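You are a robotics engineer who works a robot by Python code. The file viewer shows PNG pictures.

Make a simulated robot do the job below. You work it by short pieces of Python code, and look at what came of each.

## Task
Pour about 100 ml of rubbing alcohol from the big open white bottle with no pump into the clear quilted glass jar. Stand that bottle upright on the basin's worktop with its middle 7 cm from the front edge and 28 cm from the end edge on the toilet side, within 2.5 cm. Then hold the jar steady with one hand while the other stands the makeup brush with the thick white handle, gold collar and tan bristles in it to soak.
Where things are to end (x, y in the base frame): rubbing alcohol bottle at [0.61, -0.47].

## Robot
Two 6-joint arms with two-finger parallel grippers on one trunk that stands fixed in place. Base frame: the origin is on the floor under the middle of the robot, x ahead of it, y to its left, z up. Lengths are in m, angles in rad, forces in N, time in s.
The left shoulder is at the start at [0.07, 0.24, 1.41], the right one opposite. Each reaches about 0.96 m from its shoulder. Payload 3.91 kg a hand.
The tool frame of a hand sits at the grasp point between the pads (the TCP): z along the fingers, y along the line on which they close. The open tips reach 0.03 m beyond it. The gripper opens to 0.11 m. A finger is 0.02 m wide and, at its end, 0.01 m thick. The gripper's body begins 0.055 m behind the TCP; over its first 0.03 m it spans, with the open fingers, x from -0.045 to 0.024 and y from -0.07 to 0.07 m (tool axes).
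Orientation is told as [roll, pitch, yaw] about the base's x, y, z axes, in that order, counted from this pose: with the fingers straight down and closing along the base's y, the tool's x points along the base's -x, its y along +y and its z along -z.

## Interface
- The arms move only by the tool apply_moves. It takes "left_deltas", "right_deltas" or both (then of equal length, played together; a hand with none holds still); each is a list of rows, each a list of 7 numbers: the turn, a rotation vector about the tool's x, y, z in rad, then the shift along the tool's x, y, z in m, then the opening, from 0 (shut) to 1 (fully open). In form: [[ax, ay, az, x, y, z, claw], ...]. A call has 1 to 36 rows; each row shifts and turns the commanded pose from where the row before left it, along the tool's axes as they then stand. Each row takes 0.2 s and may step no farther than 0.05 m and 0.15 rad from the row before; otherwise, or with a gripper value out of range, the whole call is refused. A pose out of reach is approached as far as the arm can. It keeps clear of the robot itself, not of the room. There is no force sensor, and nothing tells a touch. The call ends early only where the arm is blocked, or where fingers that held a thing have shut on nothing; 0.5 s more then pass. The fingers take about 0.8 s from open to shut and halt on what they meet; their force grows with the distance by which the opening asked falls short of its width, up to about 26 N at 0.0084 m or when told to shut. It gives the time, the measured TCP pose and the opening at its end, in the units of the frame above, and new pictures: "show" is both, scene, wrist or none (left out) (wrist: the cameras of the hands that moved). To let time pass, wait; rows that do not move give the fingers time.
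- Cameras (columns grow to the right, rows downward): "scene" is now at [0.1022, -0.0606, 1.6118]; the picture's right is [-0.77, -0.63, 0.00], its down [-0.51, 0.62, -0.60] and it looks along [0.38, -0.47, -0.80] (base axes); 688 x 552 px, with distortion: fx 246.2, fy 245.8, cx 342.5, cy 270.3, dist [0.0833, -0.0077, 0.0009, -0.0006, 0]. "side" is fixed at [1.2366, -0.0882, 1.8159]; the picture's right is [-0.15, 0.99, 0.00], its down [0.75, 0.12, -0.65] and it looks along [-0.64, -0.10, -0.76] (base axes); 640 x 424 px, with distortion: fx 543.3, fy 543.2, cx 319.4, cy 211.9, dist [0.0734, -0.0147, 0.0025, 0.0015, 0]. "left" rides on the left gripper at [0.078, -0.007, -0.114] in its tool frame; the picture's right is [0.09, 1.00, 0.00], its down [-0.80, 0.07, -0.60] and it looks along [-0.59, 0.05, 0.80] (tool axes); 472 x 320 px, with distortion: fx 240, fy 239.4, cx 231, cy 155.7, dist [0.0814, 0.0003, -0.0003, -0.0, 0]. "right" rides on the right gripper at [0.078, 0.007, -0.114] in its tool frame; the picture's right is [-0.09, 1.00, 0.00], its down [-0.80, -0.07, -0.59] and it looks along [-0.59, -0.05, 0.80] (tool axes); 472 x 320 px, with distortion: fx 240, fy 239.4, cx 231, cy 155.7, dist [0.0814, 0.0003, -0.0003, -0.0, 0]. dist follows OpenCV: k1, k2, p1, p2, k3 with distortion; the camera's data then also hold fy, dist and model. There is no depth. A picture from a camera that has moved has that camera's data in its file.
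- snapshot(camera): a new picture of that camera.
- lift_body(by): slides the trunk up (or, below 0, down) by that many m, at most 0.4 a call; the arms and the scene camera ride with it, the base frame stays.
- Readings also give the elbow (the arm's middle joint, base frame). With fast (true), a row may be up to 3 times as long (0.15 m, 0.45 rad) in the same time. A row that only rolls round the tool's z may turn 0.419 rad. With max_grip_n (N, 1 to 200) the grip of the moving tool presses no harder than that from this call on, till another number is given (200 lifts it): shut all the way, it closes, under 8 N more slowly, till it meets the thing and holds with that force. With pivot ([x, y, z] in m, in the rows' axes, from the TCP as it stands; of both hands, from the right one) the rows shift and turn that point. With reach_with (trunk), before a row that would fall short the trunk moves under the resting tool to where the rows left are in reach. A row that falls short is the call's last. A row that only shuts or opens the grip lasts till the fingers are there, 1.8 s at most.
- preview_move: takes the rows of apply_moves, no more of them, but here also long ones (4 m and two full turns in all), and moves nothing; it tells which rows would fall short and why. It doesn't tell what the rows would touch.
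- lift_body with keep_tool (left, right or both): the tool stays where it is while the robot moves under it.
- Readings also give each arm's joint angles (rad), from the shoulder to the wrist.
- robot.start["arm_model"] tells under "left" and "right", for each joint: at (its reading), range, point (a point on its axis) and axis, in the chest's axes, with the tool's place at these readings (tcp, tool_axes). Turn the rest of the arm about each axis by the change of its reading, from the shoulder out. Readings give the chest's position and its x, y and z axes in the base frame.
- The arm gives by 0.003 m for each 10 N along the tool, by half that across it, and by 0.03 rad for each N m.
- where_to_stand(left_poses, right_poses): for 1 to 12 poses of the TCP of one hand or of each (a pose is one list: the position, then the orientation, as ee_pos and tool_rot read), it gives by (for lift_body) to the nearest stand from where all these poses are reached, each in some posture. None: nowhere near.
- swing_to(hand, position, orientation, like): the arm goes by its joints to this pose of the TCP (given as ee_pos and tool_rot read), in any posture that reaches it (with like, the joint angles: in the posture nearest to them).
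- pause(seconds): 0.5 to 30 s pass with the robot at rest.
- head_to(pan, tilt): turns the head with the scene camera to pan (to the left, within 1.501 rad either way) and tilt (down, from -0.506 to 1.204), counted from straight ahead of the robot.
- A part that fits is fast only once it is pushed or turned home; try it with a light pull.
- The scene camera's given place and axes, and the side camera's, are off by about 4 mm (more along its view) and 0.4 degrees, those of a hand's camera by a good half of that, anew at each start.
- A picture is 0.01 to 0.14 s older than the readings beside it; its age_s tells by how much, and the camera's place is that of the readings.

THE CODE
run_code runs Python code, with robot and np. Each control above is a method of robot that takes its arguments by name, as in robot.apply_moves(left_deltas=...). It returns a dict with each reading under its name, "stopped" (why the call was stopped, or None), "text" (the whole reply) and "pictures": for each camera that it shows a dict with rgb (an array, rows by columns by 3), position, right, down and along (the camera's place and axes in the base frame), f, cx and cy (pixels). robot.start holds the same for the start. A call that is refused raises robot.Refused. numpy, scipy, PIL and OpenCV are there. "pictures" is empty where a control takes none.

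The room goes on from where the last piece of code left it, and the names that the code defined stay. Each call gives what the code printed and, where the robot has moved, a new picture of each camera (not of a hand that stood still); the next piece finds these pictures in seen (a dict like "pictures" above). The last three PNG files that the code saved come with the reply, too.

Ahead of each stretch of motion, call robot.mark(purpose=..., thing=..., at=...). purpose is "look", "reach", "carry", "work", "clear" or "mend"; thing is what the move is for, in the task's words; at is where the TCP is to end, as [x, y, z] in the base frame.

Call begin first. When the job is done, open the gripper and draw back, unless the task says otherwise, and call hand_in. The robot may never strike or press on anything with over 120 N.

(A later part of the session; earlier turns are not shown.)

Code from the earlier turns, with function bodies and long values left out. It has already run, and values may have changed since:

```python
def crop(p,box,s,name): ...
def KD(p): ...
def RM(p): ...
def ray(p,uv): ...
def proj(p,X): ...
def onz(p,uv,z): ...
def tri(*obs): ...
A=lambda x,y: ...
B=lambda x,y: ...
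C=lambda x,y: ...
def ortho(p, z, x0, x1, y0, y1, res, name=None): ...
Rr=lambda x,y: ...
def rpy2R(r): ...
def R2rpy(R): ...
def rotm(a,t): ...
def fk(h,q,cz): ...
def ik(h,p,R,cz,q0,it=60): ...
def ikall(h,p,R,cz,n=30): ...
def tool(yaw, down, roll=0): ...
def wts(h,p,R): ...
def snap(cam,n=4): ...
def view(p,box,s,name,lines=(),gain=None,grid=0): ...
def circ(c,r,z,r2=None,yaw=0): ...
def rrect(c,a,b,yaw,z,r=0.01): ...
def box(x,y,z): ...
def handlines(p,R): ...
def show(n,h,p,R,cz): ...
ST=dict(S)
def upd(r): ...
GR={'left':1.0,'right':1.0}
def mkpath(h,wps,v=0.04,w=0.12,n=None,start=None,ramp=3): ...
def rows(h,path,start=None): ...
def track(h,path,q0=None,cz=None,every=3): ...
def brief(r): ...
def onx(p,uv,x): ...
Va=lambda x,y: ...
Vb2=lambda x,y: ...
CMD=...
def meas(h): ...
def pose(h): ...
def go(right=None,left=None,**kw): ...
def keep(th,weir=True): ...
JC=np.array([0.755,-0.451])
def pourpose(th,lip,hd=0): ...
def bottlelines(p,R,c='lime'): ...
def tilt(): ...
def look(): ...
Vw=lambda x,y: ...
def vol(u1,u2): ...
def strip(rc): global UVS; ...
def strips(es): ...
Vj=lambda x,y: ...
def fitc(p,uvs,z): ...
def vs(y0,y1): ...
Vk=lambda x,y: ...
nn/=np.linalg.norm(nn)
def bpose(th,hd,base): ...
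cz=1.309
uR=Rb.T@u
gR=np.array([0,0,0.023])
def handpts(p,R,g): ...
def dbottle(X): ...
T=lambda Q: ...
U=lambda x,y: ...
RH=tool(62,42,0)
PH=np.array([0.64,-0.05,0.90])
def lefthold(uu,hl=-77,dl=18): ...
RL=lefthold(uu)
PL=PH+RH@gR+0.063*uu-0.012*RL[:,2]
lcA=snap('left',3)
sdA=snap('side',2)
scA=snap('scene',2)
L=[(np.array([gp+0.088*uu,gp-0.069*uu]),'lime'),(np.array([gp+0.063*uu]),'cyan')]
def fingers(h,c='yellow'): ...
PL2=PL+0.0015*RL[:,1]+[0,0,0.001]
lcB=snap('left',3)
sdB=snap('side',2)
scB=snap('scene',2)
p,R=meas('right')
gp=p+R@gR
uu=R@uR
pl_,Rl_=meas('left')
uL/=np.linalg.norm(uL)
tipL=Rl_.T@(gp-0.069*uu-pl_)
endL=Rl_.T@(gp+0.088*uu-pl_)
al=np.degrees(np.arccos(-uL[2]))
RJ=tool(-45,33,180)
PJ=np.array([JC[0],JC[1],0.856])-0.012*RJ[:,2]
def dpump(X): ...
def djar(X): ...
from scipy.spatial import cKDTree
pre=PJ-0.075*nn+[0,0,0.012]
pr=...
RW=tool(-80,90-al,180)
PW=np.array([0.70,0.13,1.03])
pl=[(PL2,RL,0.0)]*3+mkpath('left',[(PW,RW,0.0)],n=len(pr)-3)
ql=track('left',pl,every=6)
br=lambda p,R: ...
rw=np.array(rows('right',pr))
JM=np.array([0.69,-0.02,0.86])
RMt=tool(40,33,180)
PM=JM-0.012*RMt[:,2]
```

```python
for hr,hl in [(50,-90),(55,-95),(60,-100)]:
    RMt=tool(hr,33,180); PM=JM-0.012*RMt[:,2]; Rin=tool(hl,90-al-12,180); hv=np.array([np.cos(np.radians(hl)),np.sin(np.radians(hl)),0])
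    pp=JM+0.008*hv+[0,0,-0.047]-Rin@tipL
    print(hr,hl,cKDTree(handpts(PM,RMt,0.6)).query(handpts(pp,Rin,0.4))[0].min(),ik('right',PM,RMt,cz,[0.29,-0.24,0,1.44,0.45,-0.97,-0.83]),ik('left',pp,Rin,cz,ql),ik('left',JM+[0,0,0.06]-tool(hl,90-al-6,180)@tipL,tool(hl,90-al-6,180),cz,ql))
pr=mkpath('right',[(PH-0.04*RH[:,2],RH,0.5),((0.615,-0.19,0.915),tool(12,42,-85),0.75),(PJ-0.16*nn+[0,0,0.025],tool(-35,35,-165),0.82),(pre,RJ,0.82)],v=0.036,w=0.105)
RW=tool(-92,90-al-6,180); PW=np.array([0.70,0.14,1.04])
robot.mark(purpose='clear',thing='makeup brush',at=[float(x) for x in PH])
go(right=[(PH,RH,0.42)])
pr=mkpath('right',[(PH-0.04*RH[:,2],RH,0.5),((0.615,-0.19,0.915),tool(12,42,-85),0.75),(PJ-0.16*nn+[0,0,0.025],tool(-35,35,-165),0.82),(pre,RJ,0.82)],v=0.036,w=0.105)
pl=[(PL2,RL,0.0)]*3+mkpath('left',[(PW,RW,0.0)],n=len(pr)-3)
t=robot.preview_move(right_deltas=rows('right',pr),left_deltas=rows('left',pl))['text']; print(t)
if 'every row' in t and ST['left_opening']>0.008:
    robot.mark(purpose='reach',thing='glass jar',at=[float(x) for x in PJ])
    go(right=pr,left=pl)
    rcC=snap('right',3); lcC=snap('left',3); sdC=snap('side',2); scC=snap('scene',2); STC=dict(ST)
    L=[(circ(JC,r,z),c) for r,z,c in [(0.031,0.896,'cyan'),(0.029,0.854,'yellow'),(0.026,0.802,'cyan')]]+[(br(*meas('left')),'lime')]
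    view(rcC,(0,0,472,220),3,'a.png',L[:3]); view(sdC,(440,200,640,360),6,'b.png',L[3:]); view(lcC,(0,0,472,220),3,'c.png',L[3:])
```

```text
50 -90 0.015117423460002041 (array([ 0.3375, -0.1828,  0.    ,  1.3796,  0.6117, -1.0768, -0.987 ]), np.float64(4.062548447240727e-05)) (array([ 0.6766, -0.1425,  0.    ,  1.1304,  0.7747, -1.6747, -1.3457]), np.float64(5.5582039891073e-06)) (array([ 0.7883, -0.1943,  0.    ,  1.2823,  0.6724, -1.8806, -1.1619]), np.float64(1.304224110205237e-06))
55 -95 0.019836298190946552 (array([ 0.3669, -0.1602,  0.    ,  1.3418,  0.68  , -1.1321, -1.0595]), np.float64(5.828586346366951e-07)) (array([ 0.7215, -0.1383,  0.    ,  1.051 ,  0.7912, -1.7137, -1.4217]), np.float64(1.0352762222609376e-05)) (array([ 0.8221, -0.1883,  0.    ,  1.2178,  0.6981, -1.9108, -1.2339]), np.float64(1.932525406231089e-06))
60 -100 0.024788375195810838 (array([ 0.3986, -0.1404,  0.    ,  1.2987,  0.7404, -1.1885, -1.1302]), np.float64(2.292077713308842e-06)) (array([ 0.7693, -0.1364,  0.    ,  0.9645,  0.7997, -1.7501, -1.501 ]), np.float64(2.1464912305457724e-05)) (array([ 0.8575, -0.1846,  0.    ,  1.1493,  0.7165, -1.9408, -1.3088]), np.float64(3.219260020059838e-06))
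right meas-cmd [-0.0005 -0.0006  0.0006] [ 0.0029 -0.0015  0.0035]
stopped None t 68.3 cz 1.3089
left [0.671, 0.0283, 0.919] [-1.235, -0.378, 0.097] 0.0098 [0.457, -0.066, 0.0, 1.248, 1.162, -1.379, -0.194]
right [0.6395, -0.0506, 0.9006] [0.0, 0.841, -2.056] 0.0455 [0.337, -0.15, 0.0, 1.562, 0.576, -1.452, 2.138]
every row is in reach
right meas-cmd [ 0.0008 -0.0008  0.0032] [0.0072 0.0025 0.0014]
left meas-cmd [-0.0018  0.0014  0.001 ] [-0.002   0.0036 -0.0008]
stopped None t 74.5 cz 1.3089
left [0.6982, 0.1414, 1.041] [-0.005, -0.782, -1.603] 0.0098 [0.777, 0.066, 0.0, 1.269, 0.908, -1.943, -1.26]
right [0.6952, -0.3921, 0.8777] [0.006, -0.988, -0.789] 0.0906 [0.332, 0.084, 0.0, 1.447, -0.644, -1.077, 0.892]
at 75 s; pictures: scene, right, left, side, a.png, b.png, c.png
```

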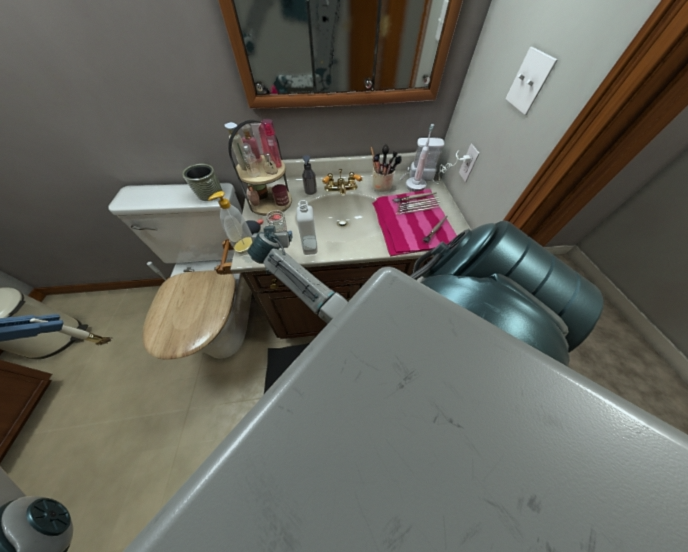

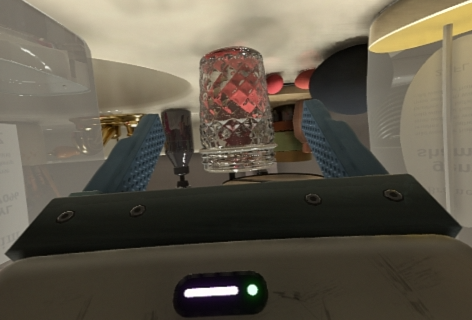

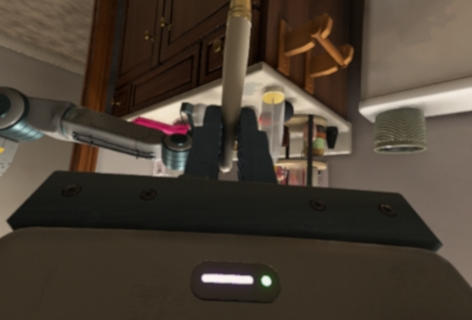

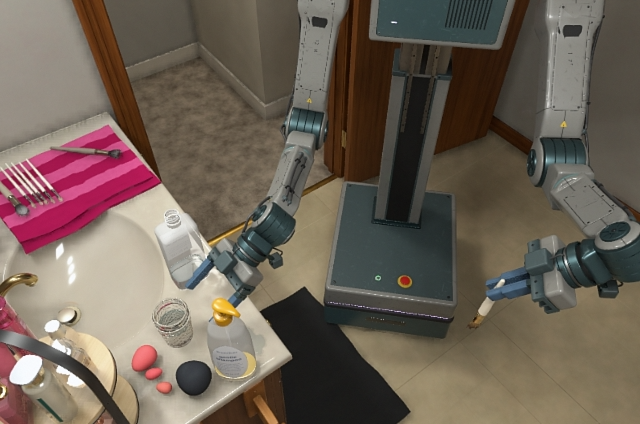

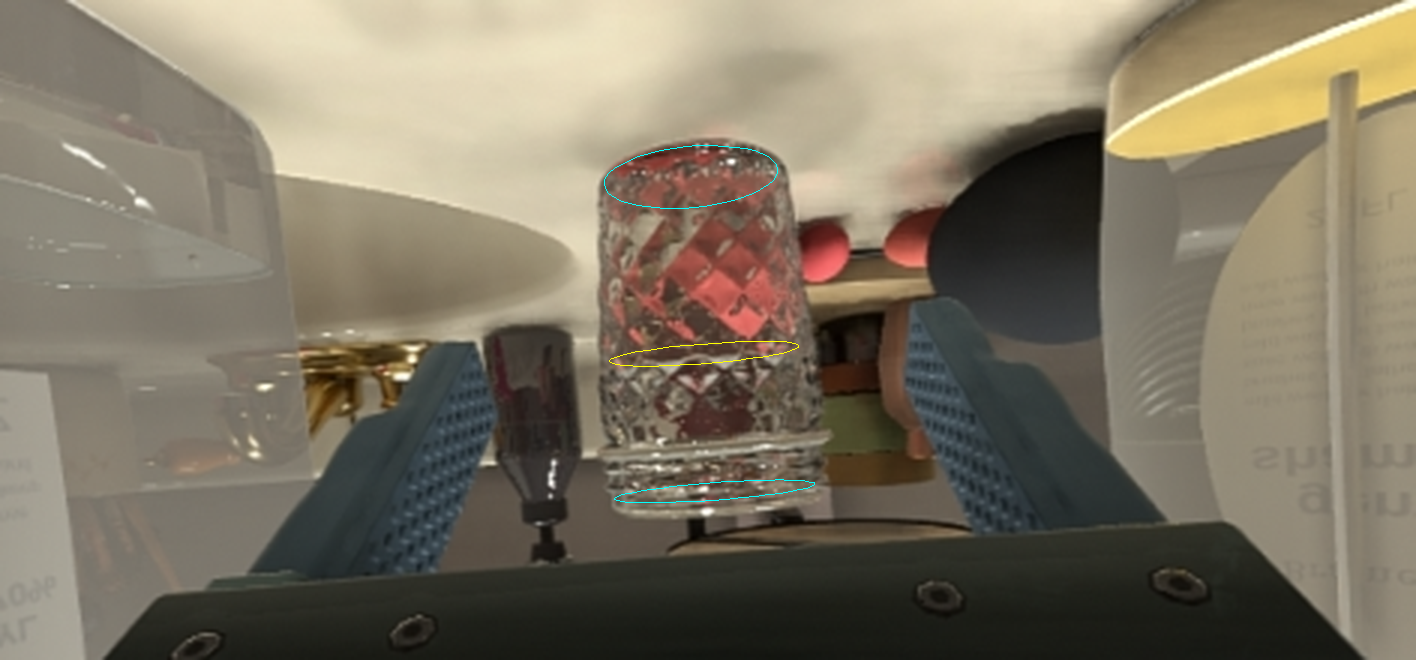

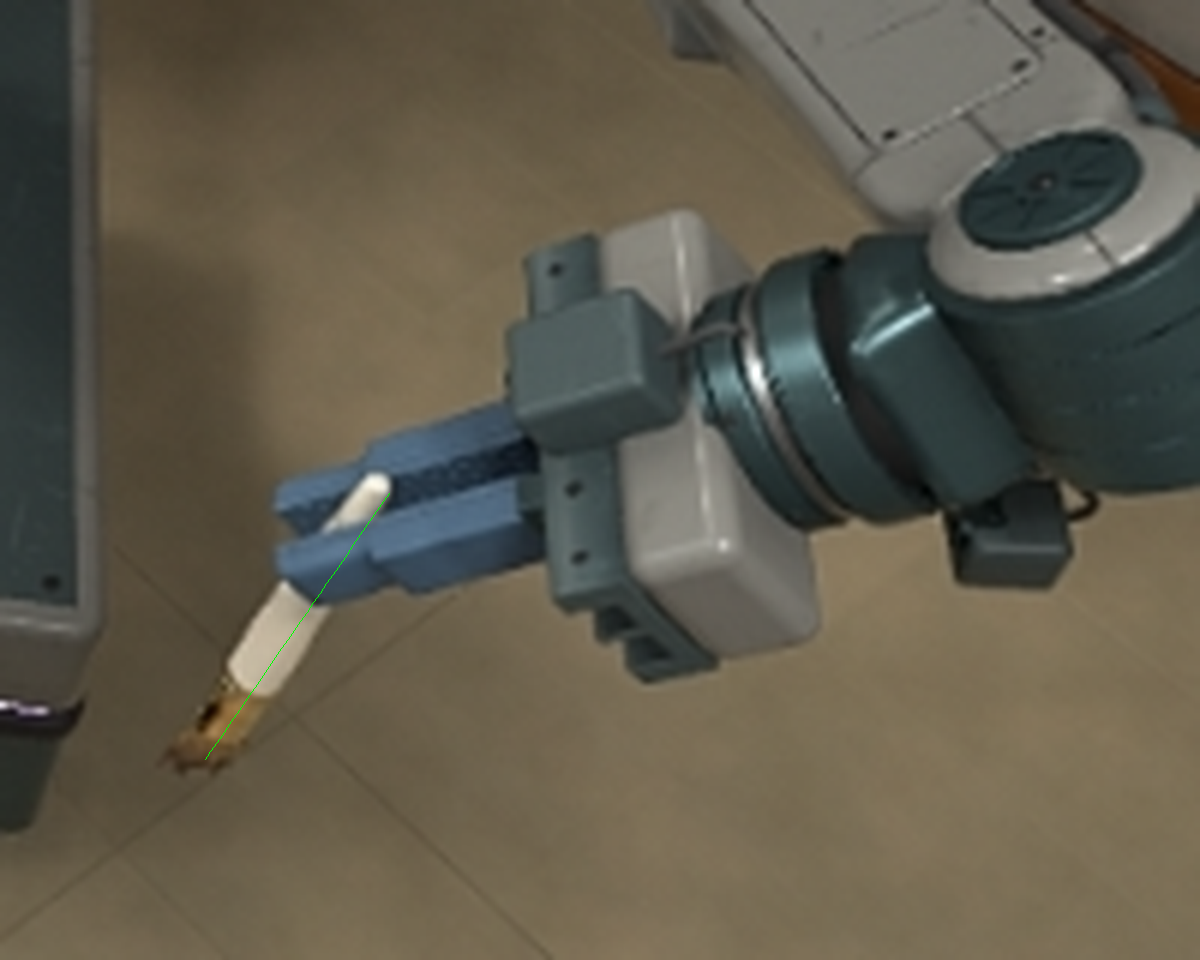

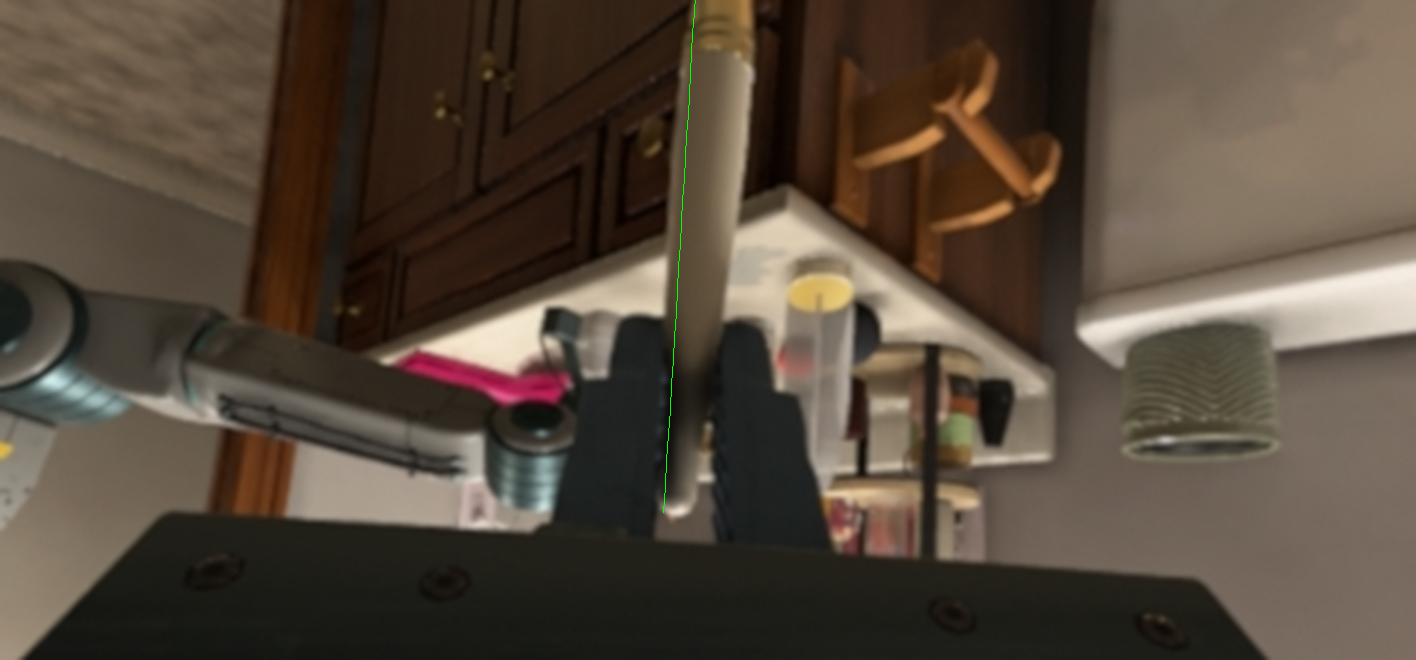

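```python
tipL[1]=0.002; endL[1]=0.0
PJ2=PJ-0.001*nn+[0,0,-0.001]
go(right=mkpath('right',[(PJ2,RJ,0.78)],v=0.02,ramp=2)+[(PJ2,RJ,0.74),(PJ2,RJ,0.0)],max_grip_n=22)
rcD=snap('right',3); sdD=snap('side',2); scD=snap('scene',2); STD=dict(ST)
view(rcD,(0,0,472,220),3,'a.png',L[:3]); view(sdD,(120,220,300,400),5,'b.png')
```

```text
right meas-cmd [-0.0012  0.0007  0.0011] [-0.0015 -0.0015  0.0004]
stopped None t 76.8 cz 1.3089
left [0.6984, 0.1413, 1.0409] [-0.007, -0.781, -1.603] 0.0098 [0.777, 0.066, 0.0, 1.271, 0.908, -1.943, -1.26]
right [0.746, -0.4425, 0.8626] [0.0, -0.997, -0.785] 0.0652 [0.468, 0.161, 0.0, 1.187, -0.611, -0.953, 0.948]
at 77 s; pictures: scene, right, side, a.png, b.png
```

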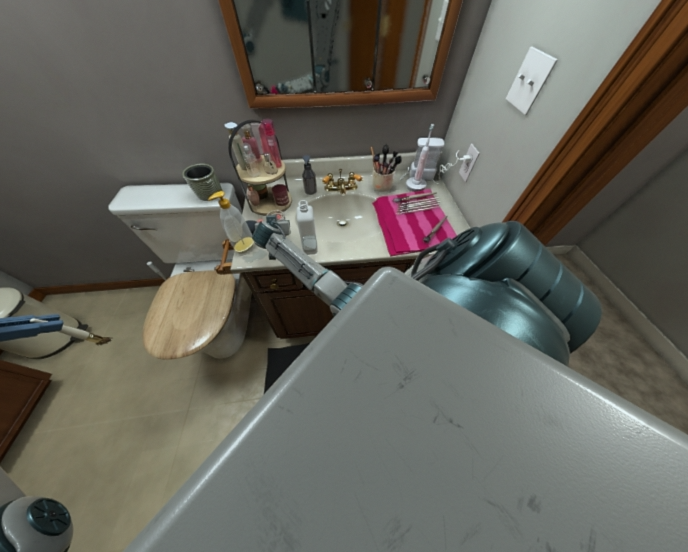

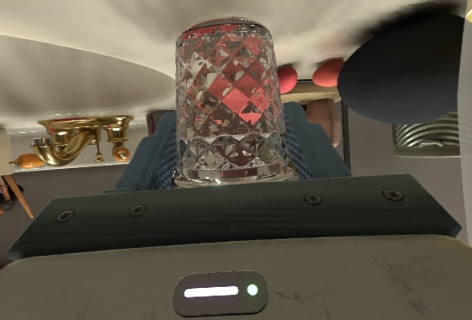

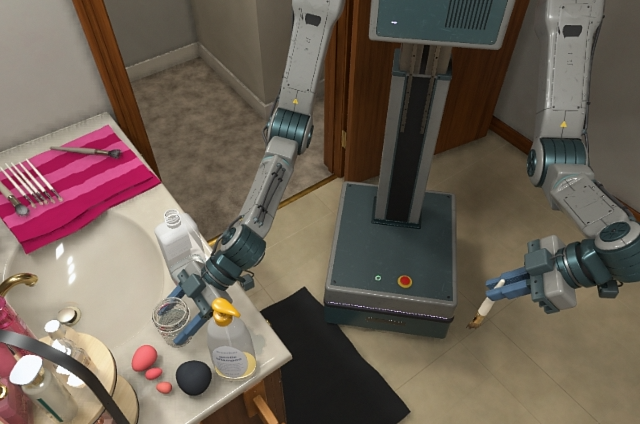

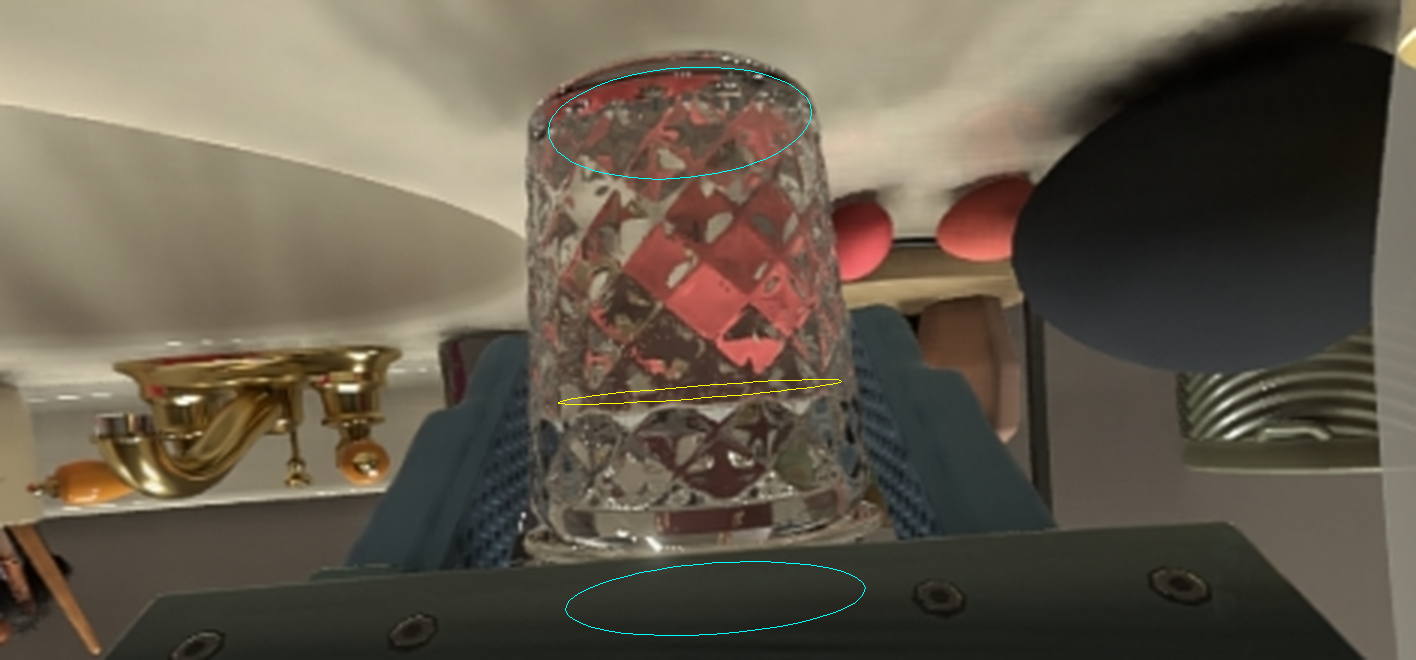

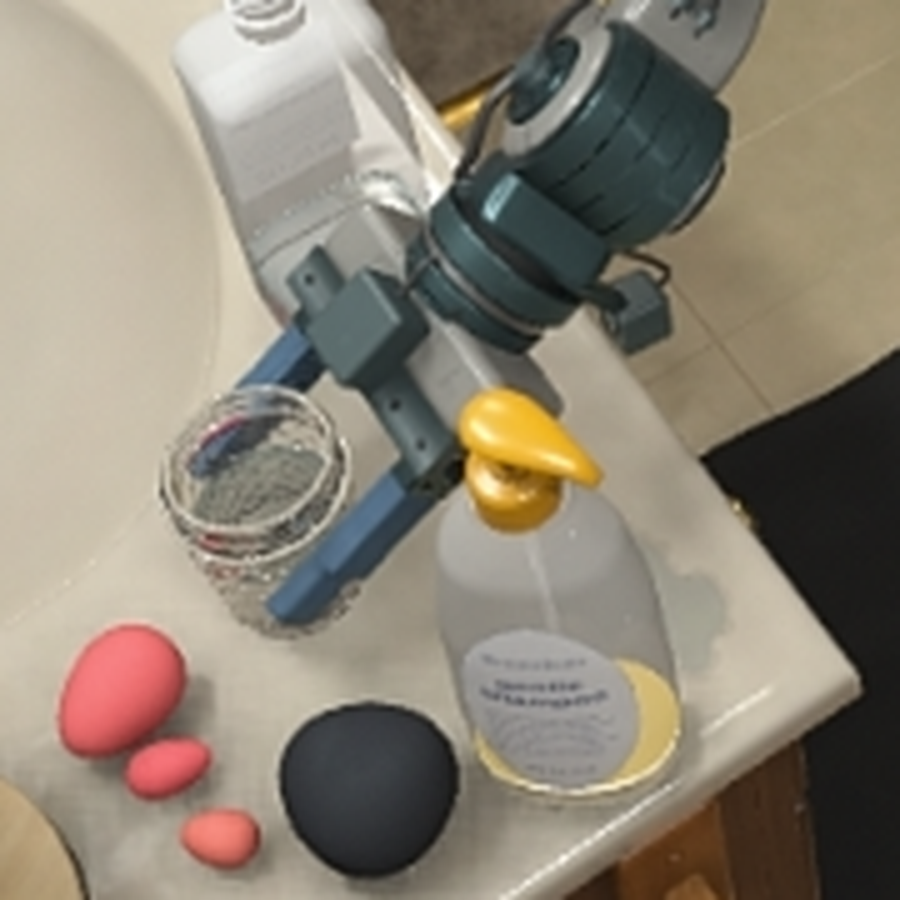

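```python
jT=RJ.T@(np.array([JC[0],JC[1],0.856])-0.001*nn-(PJ2+[-0.001,0.0005,0.001])); print(jT)
def jpose(c,hd): 
    R=tool(hd,33,180); return (np.array(c)-R@jT,R,0.0)
J0=PJ2+RJ@jT; JM=np.array([0.69,-0.02,0.86])
JW=[jpose(J0-0.012*nn+[0,0,0.025],-45),jpose(J0-0.10*nn+[0,0,0.035],-45),jpose((0.64,-0.30,0.892),-32),jpose((0.645,-0.16,0.885),10),jpose(JM,57)]
pr=mkpath('right',JW,v=0.024,w=0.10,ramp=4)
print(len(pr)); track('right',pr,every=5)
jp=lambda p,R:np.vstack([circ((0,0),0.035,z) for z in (-0.054,0,0.04)])+p+R@jT
cl=np.array([(dbottle(X),dpump(X)) for X in [np.vstack([handpts(p,R,0.6),jp(p,R)]) for p,R,g in pr]]); print(cl.min(0))
t=robot.preview_move(right_deltas=rows('right',pr))['text']; print(t)
if 'every row' in t and cl.min()>0.02:
    robot.mark(purpose='carry',thing='glass jar',at=[float(x) for x in pr[-1][0]])
    go(right=pr)
    rcE=snap('right',3); lcE=snap('left',3); sdE=snap('side',2); scE=snap('scene',2); STE=dict(ST)
    p,R=meas('right'); jc_=p+R@jT
    L=[(circ(jc_,r,jc_[2]+z),c) for r,z,c in [(0.031,0.041,'cyan'),(0.027,-0.054,'cyan')]]+[(br(*meas('left')),'lime')]
    view(rcE,(0,0,472,220),3,'a.png',L); SE=view(sdE,(300,200,560,360),5,'b.png',L); LE=view(lcE,(0,0,472,220),3,'c.png',L)
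```

```text
[-0.0006  0.0004  0.0129]
28
0 [ 0.746 -0.442  0.868] [ 0.48  0.16  0.    1.18 -0.61 -0.96  0.94] el [ 0.27 -0.3   0.96] wr [ 0.63 -0.33  0.97] e0.0000 dq0.01
5 [ 0.684 -0.382  0.896] [ 0.32  0.06  0.    1.5  -0.66 -1.12  0.87] el [ 0.22 -0.27  0.93] wr [ 0.57 -0.27  1.  ] e0.0000 dq0.07
10 [ 0.63  -0.284  0.898] [ 0.13 -0.1   0.    1.76 -0.59 -1.01  0.56] el [ 0.14 -0.2   0.91] wr [ 0.49 -0.21  1.  ] e0.0000 dq0.09
15 [ 0.632 -0.196  0.894] [ 0.08 -0.14  0.    1.8  -0.15 -0.89 -0.  ] el [ 0.12 -0.18  0.91] wr [ 0.47 -0.19  1.  ] e0.0000 dq0.12
20 [ 0.644 -0.114  0.885] [ 0.15 -0.14  0.    1.7   0.35 -0.97 -0.58] el [ 0.15 -0.18  0.91] wr [ 0.5  -0.19  0.99] e0.0000 dq0.10
25 [ 0.678 -0.041  0.87 ] [ 0.34 -0.15  0.    1.4   0.67 -1.13 -1.02] el [ 0.22 -0.18  0.93] wr [ 0.58 -0.17  0.97] e0.0000 dq0.07
27 [ 0.684 -0.03   0.867] [ 0.38 -0.15  0.    1.33  0.71 -1.16 -1.09] el [ 0.24 -0.18  0.94] wr [ 0.6  -0.16  0.97] e0.0000 dq0.02
[0.0328 0.032 ]
every row is in reach
right meas-cmd [-0.0008  0.0029  0.0031] [-0.0066  0.0023 -0.0003]
stopped None t 83.1 cz 1.3092
left [0.6983, 0.1419, 1.0407] [-0.007, -0.781, -1.603] 0.0097 [0.777, 0.066, 0.0, 1.271, 0.908, -1.943, -1.26]
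right [0.6834, -0.0266, 0.8696] [-0.003, -0.988, 0.997] 0.0652 [0.37, -0.155, 0.0, 1.356, 0.689, -1.171, -1.075]
at 83 s; pictures: scene, right, side, a.png, b.png, c.png
```

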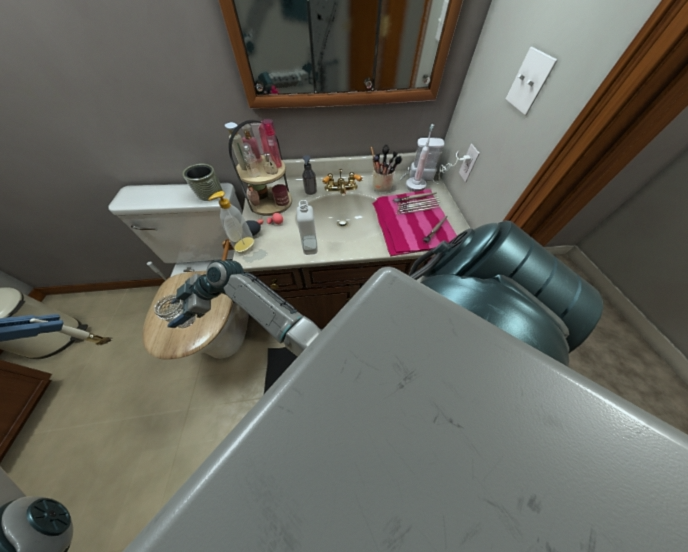

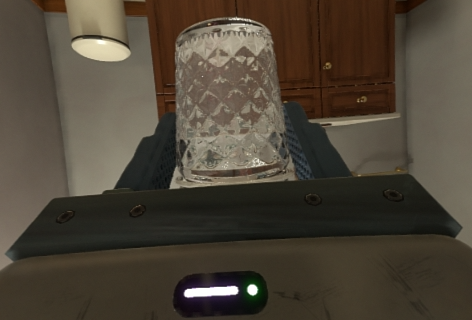

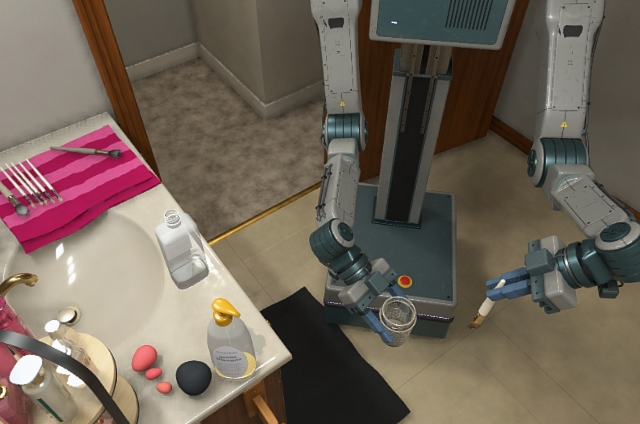

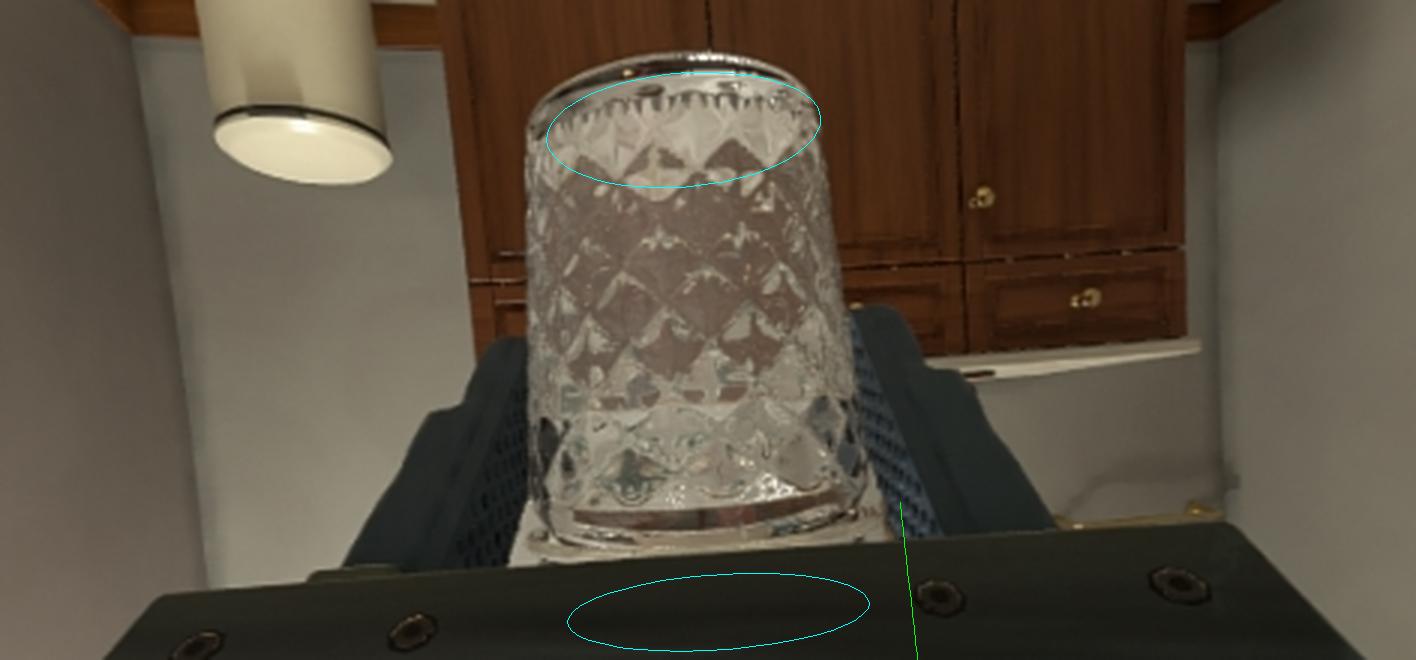

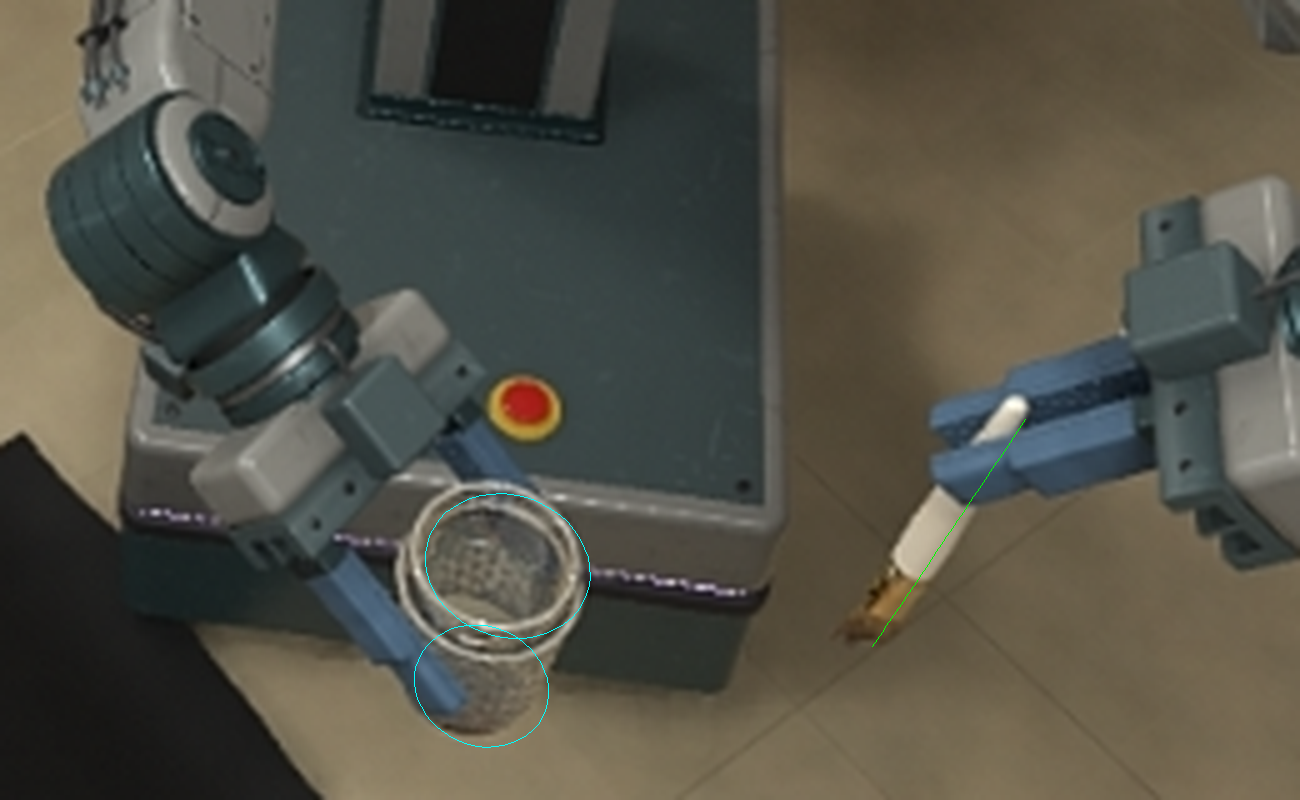

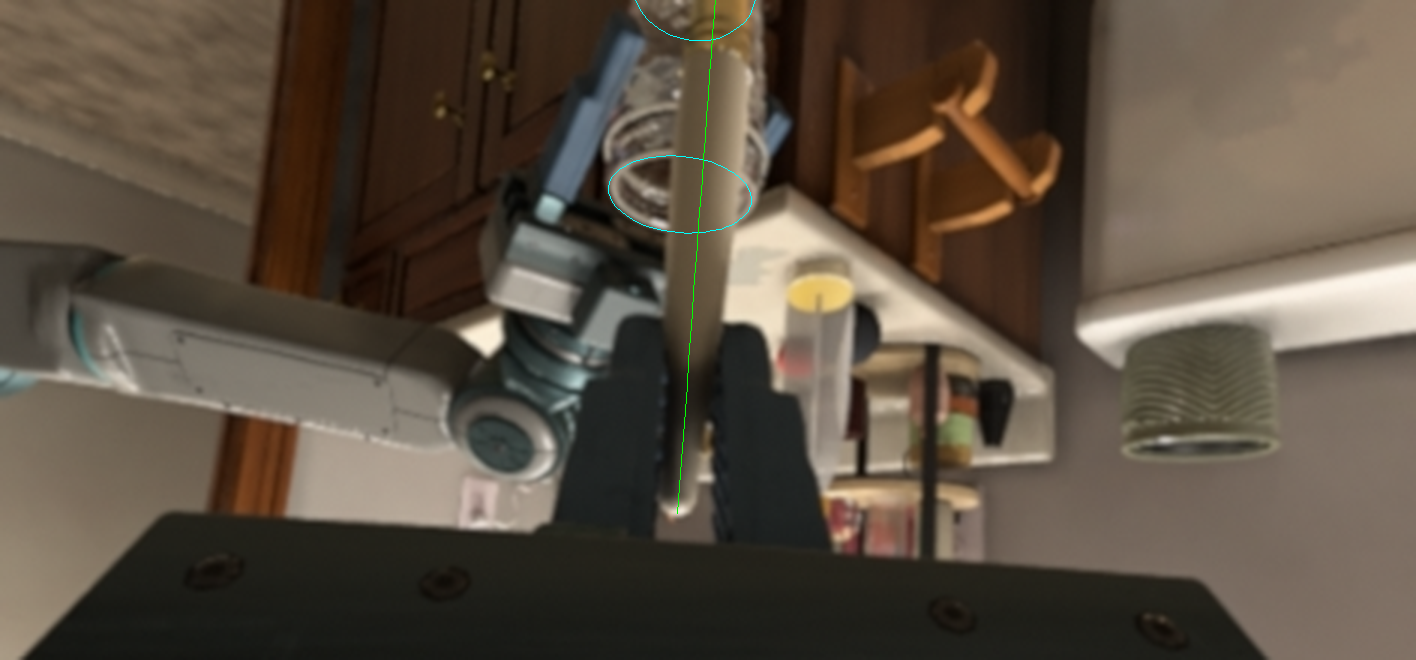

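```python
hl=-95; hv=np.array([np.cos(np.radians(hl)),np.sin(np.radians(hl)),0])
def bpos(lean,off,z,g=0.0):
    R=tool(hl,90-al-lean,180); return (np.array([jc_[0]+0.001,jc_[1]-0.001,z])+off*hv-R@tipL,R,g)
zb=jc_[2]-0.046
pl=mkpath('left',[bpos(9,-0.045,0.927),bpos(10,-0.009,0.918),bpos(12,0.0,0.875),bpos(16,0.009,zb)],v=0.018,ramp=4)
track('left',pl,every=4)
for p,R,g in pl:
    B_=br(p,R); d=B_-jc_; k=d[:,2]<0.042
    print((p+R@tipL-jc_).round(3), 'r in jar zone',(np.hypot(d[k,0],d[k,1]).min().round(3),np.hypot(d[k,0],d[k,1]).max().round(3)) if k.any() else None)
print(cKDTree(handpts(*meas('right'),0.6)).query(handpts(*pl[-1][:2],0.35))[0].min())
print(robot.preview_move(left_deltas=rows('left',pl))['text'])
```

```text
0 [0.7   0.136 1.043] [ 0.79  0.06  0.    1.25  0.9  -1.93 -1.27] el [0.37 0.26 1.03] wr [0.7  0.27 1.18] e0.0000 dq0.02
4 [0.697 0.082 1.066] [ 0.81 -0.04  0.    1.25  0.87 -1.95 -1.23] el [0.38 0.22 1.04] wr [0.71 0.22 1.2 ] e0.0000 dq0.03
8 [0.692 0.022 1.052] [ 0.79 -0.14  0.    1.23  0.81 -1.89 -1.24] el [0.37 0.18 1.04] wr [0.7  0.17 1.18] e0.0000 dq0.02
12 [0.691 0.02  0.979] [ 0.72 -0.12  0.    1.12  0.86 -1.76 -1.37] el [0.35 0.19 1.02] wr [0.7  0.17 1.09] e0.0000 dq0.03
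15 [0.692 0.02  0.953] [ 0.7  -0.11  0.    1.06  0.88 -1.71 -1.43] el [0.35 0.2  1.01] wr [0.71 0.17 1.06] e0.0000 dq0.01
[0.012 0.129 0.038] r in jar zone (np.float64(0.13), np.float64(0.13))
[0.011 0.12  0.044] r in jar zone None
[0.01  0.107 0.051] r in jar zone None
[0.009 0.089 0.058] r in jar zone None
[0.007 0.071 0.062] r in jar zone None
[0.006 0.053 0.064] r in jar zone None
[0.004 0.033 0.063] r in jar zone None
[0.002 0.013 0.058] r in jar zone None
[0.002 0.006 0.049] r in jar zone None
[0.001 0.002 0.032] r in jar zone (np.float64(0.002), np.float64(0.003))
[ 0.001 -0.001  0.012] r in jar zone (np.float64(0.001), np.float64(0.005))
[ 0.001 -0.004 -0.004] r in jar zone (np.float64(0.001), np.float64(0.006))
[ 0.001 -0.006 -0.021] r in jar zone (np.float64(0.001), np.float64(0.01))
[ 0.    -0.008 -0.034] r in jar zone (np.float64(0.001), np.float64(0.012))
[ 0.    -0.009 -0.042] r in jar zone (np.float64(0.001), np.float64(0.014))
[ 0.    -0.01  -0.046] r in jar zone (np.float64(0.001), np.float64(0.014))
0.028059400578575665
every row is in reach
at 83 s; pictures: scene, side
```

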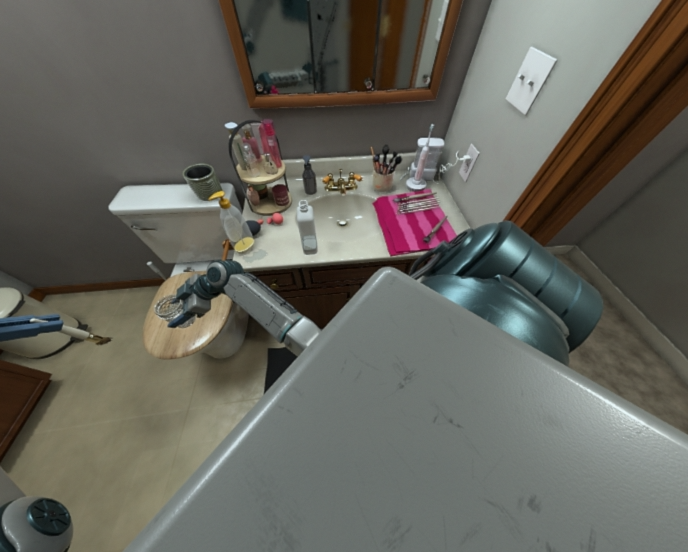

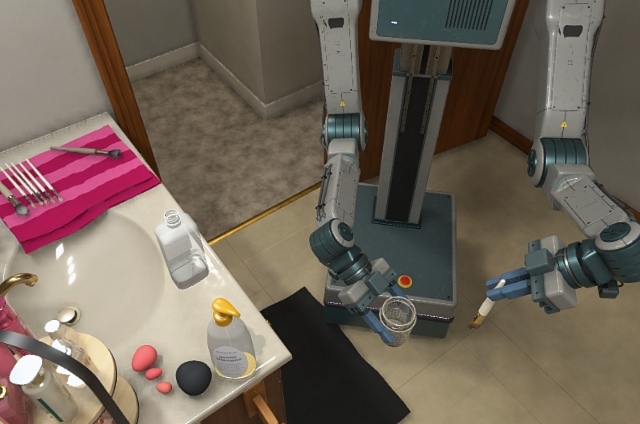

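```python
pl=mkpath('left',[bpos(9,-0.045,0.928),bpos(10,-0.009,0.920),bpos(12,0.0,0.875),bpos(17,0.009,zb)],v=0.015,ramp=4)
robot.mark(purpose='carry',thing='makeup brush',at=[float(x) for x in pl[-1][0]])
go(left=pl)
rcF=snap('right',3); lcF=snap('left',3); sdF=snap('side',2); scF=snap('scene',2); STF=dict(ST)
L=L[:2]+[(br(*meas('left')),'lime')]
view(rcF,(100,0,372,200),5,'a.png',L); view(sdF,(330,240,500,360),7,'b.png'); view(lcF,(0,0,472,220),3,'c.png',L)
```

```text
left meas-cmd [-0.001   0.0007  0.0019] [-0.0029  0.0019 -0.0004]
stopped None t 87.9 cz 1.3092
left [0.6907, 0.0234, 0.9537] [-0.003, -0.975, -1.656] 0.0097 [0.686, -0.101, 0.0, 1.098, 0.911, -1.723, -1.415]
right [0.6839, -0.027, 0.8691] [-0.008, -0.995, 1.001] 0.0652 [0.37, -0.155, 0.0, 1.353, 0.698, -1.164, -1.082]
at 88 s; pictures: scene, left, side, a.png, b.png, c.png
```

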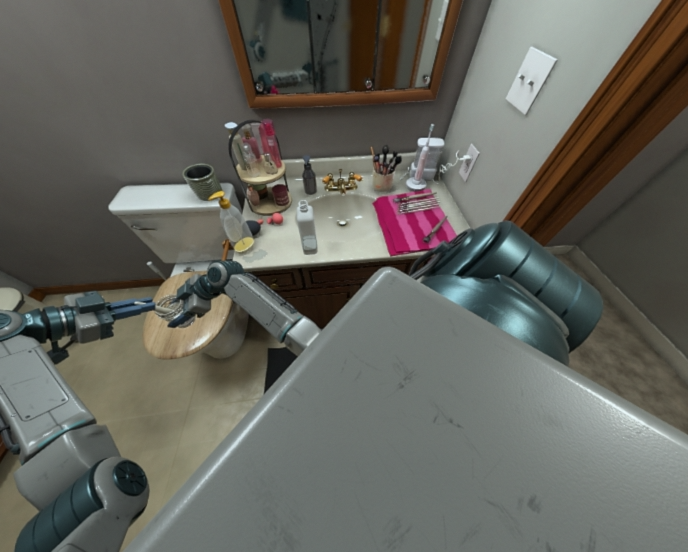

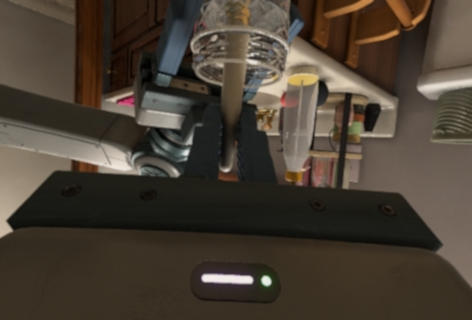

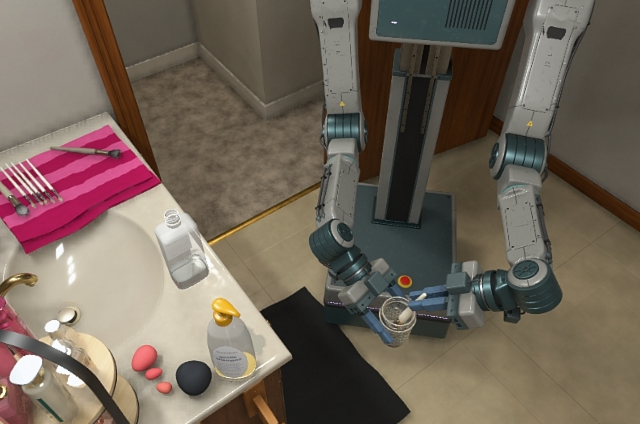

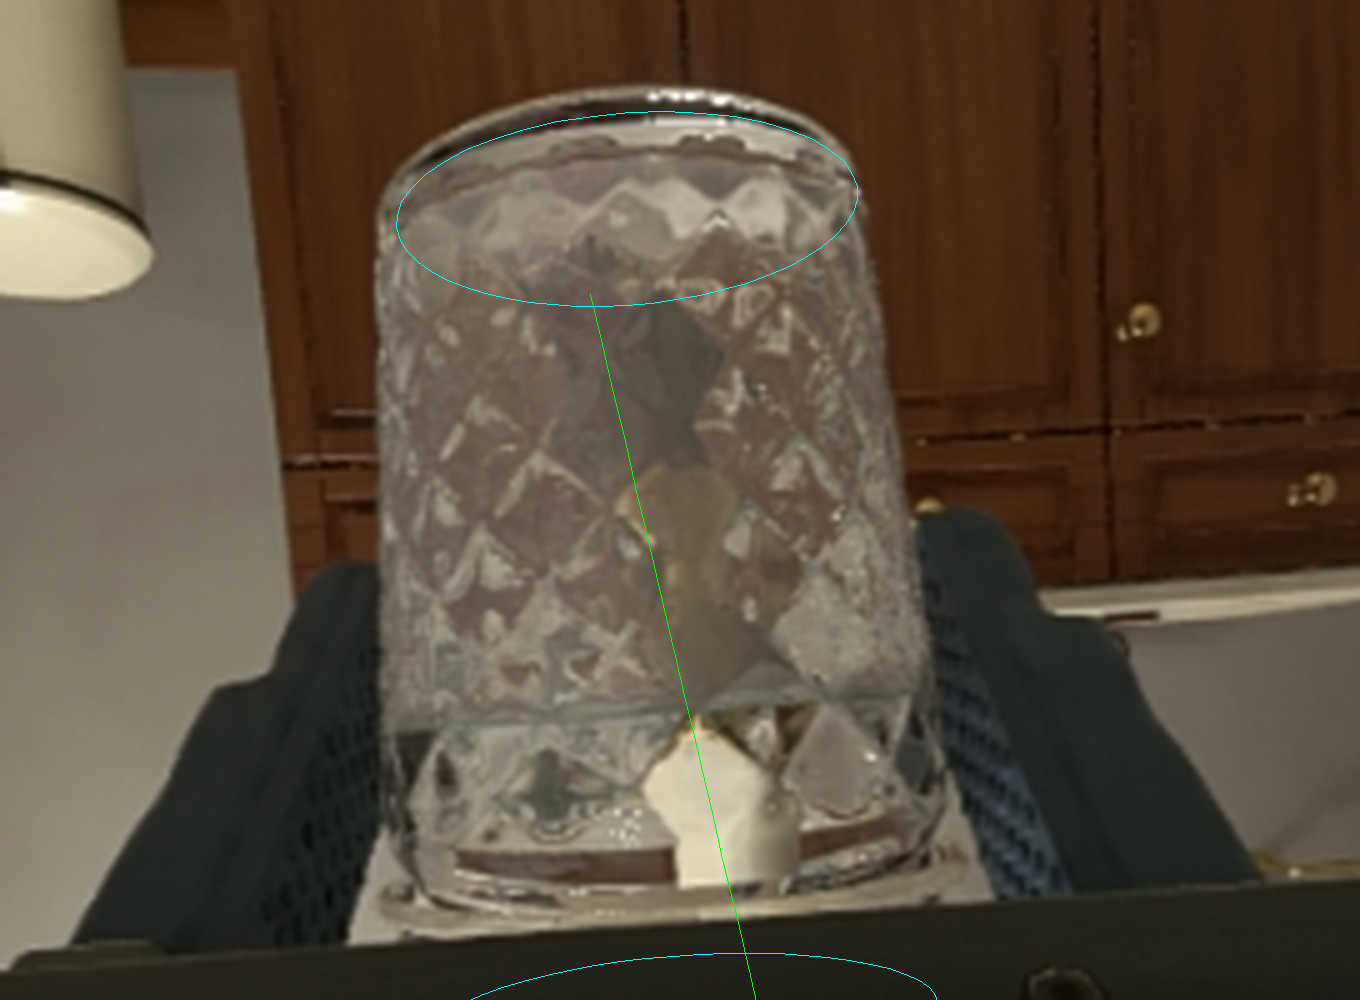

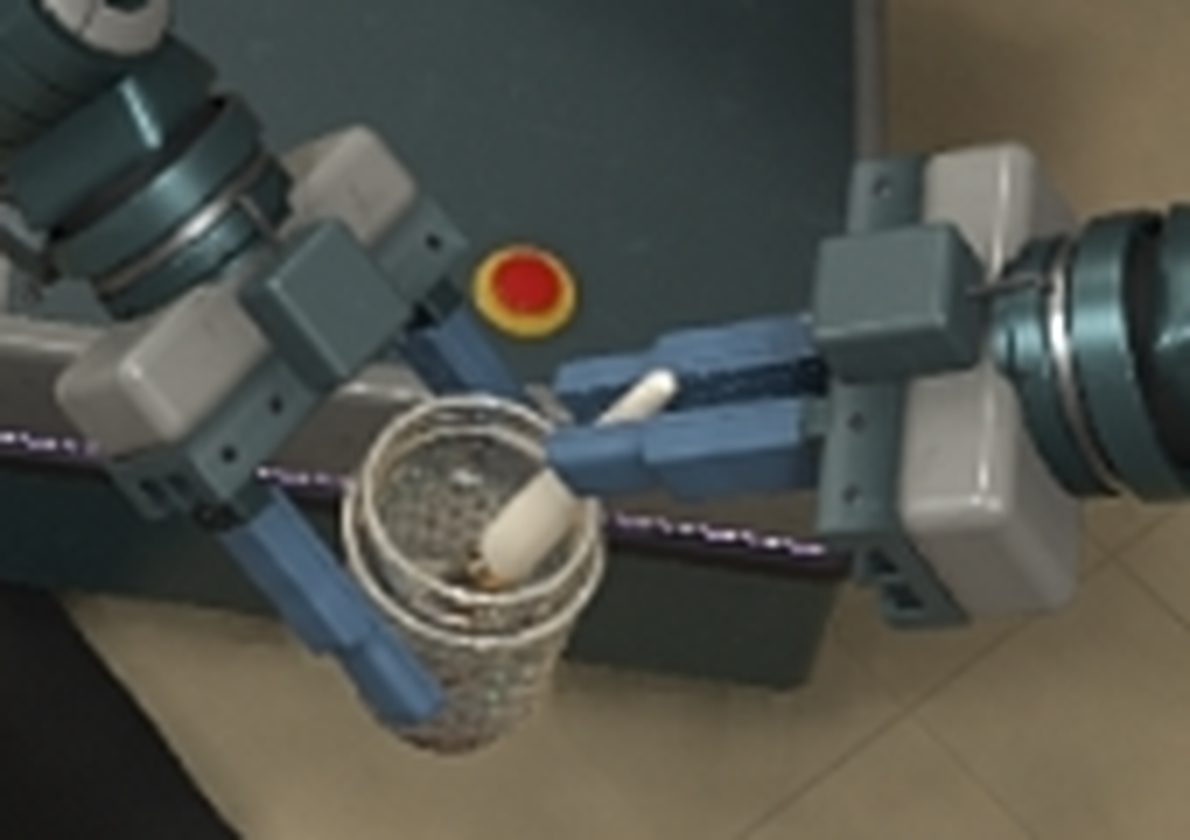

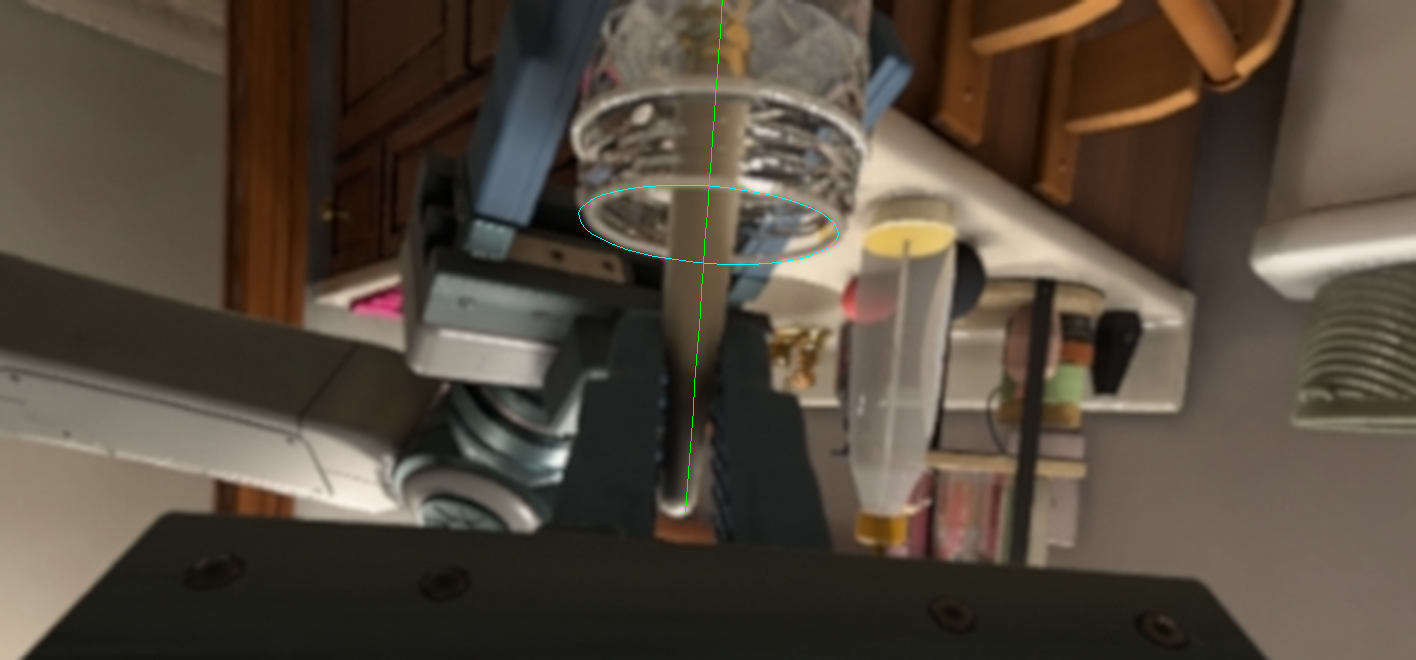

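```python
p,R=CMD['left']; pe=p-0.13*hv+[0,0,0.06]
robot.mark(purpose='clear',thing='makeup brush',at=[float(x) for x in pe])
GR['left']=0.36
pl=[(p,R,0.36),(p,R,0.36)]+mkpath('left',[(p-0.05*R[:,2],R,0.4),(pe,R,0.5)],v=0.024,ramp=3)
go(left=pl)
rcG=snap('right',3); lcG=snap('left',3); sdG=snap('side',2); scG=snap('scene',2); STG=dict(ST)
view(rcG,(100,0,372,200),5,'a.png'); view(sdG,(330,240,500,360),7,'b.png'); view(lcG,(0,0,472,220),3,'c.png')
```

```text
left meas-cmd [-0.0023  0.0014  0.0006] [-0.0045 -0.0047  0.0035]
stopped None t 91.1 cz 1.3092
left [0.7007, 0.1536, 1.0124] [0.009, -0.976, -1.662] 0.0537 [0.75, 0.122, 0.0, 1.147, 1.121, -1.859, -1.375]
right [0.6853, -0.0278, 0.8677] [-0.008, -0.995, 1.001] 0.0652 [0.368, -0.155, 0.0, 1.353, 0.698, -1.164, -1.082]
at 91 s; pictures: scene, left, side, a.png, b.png, c.png
```

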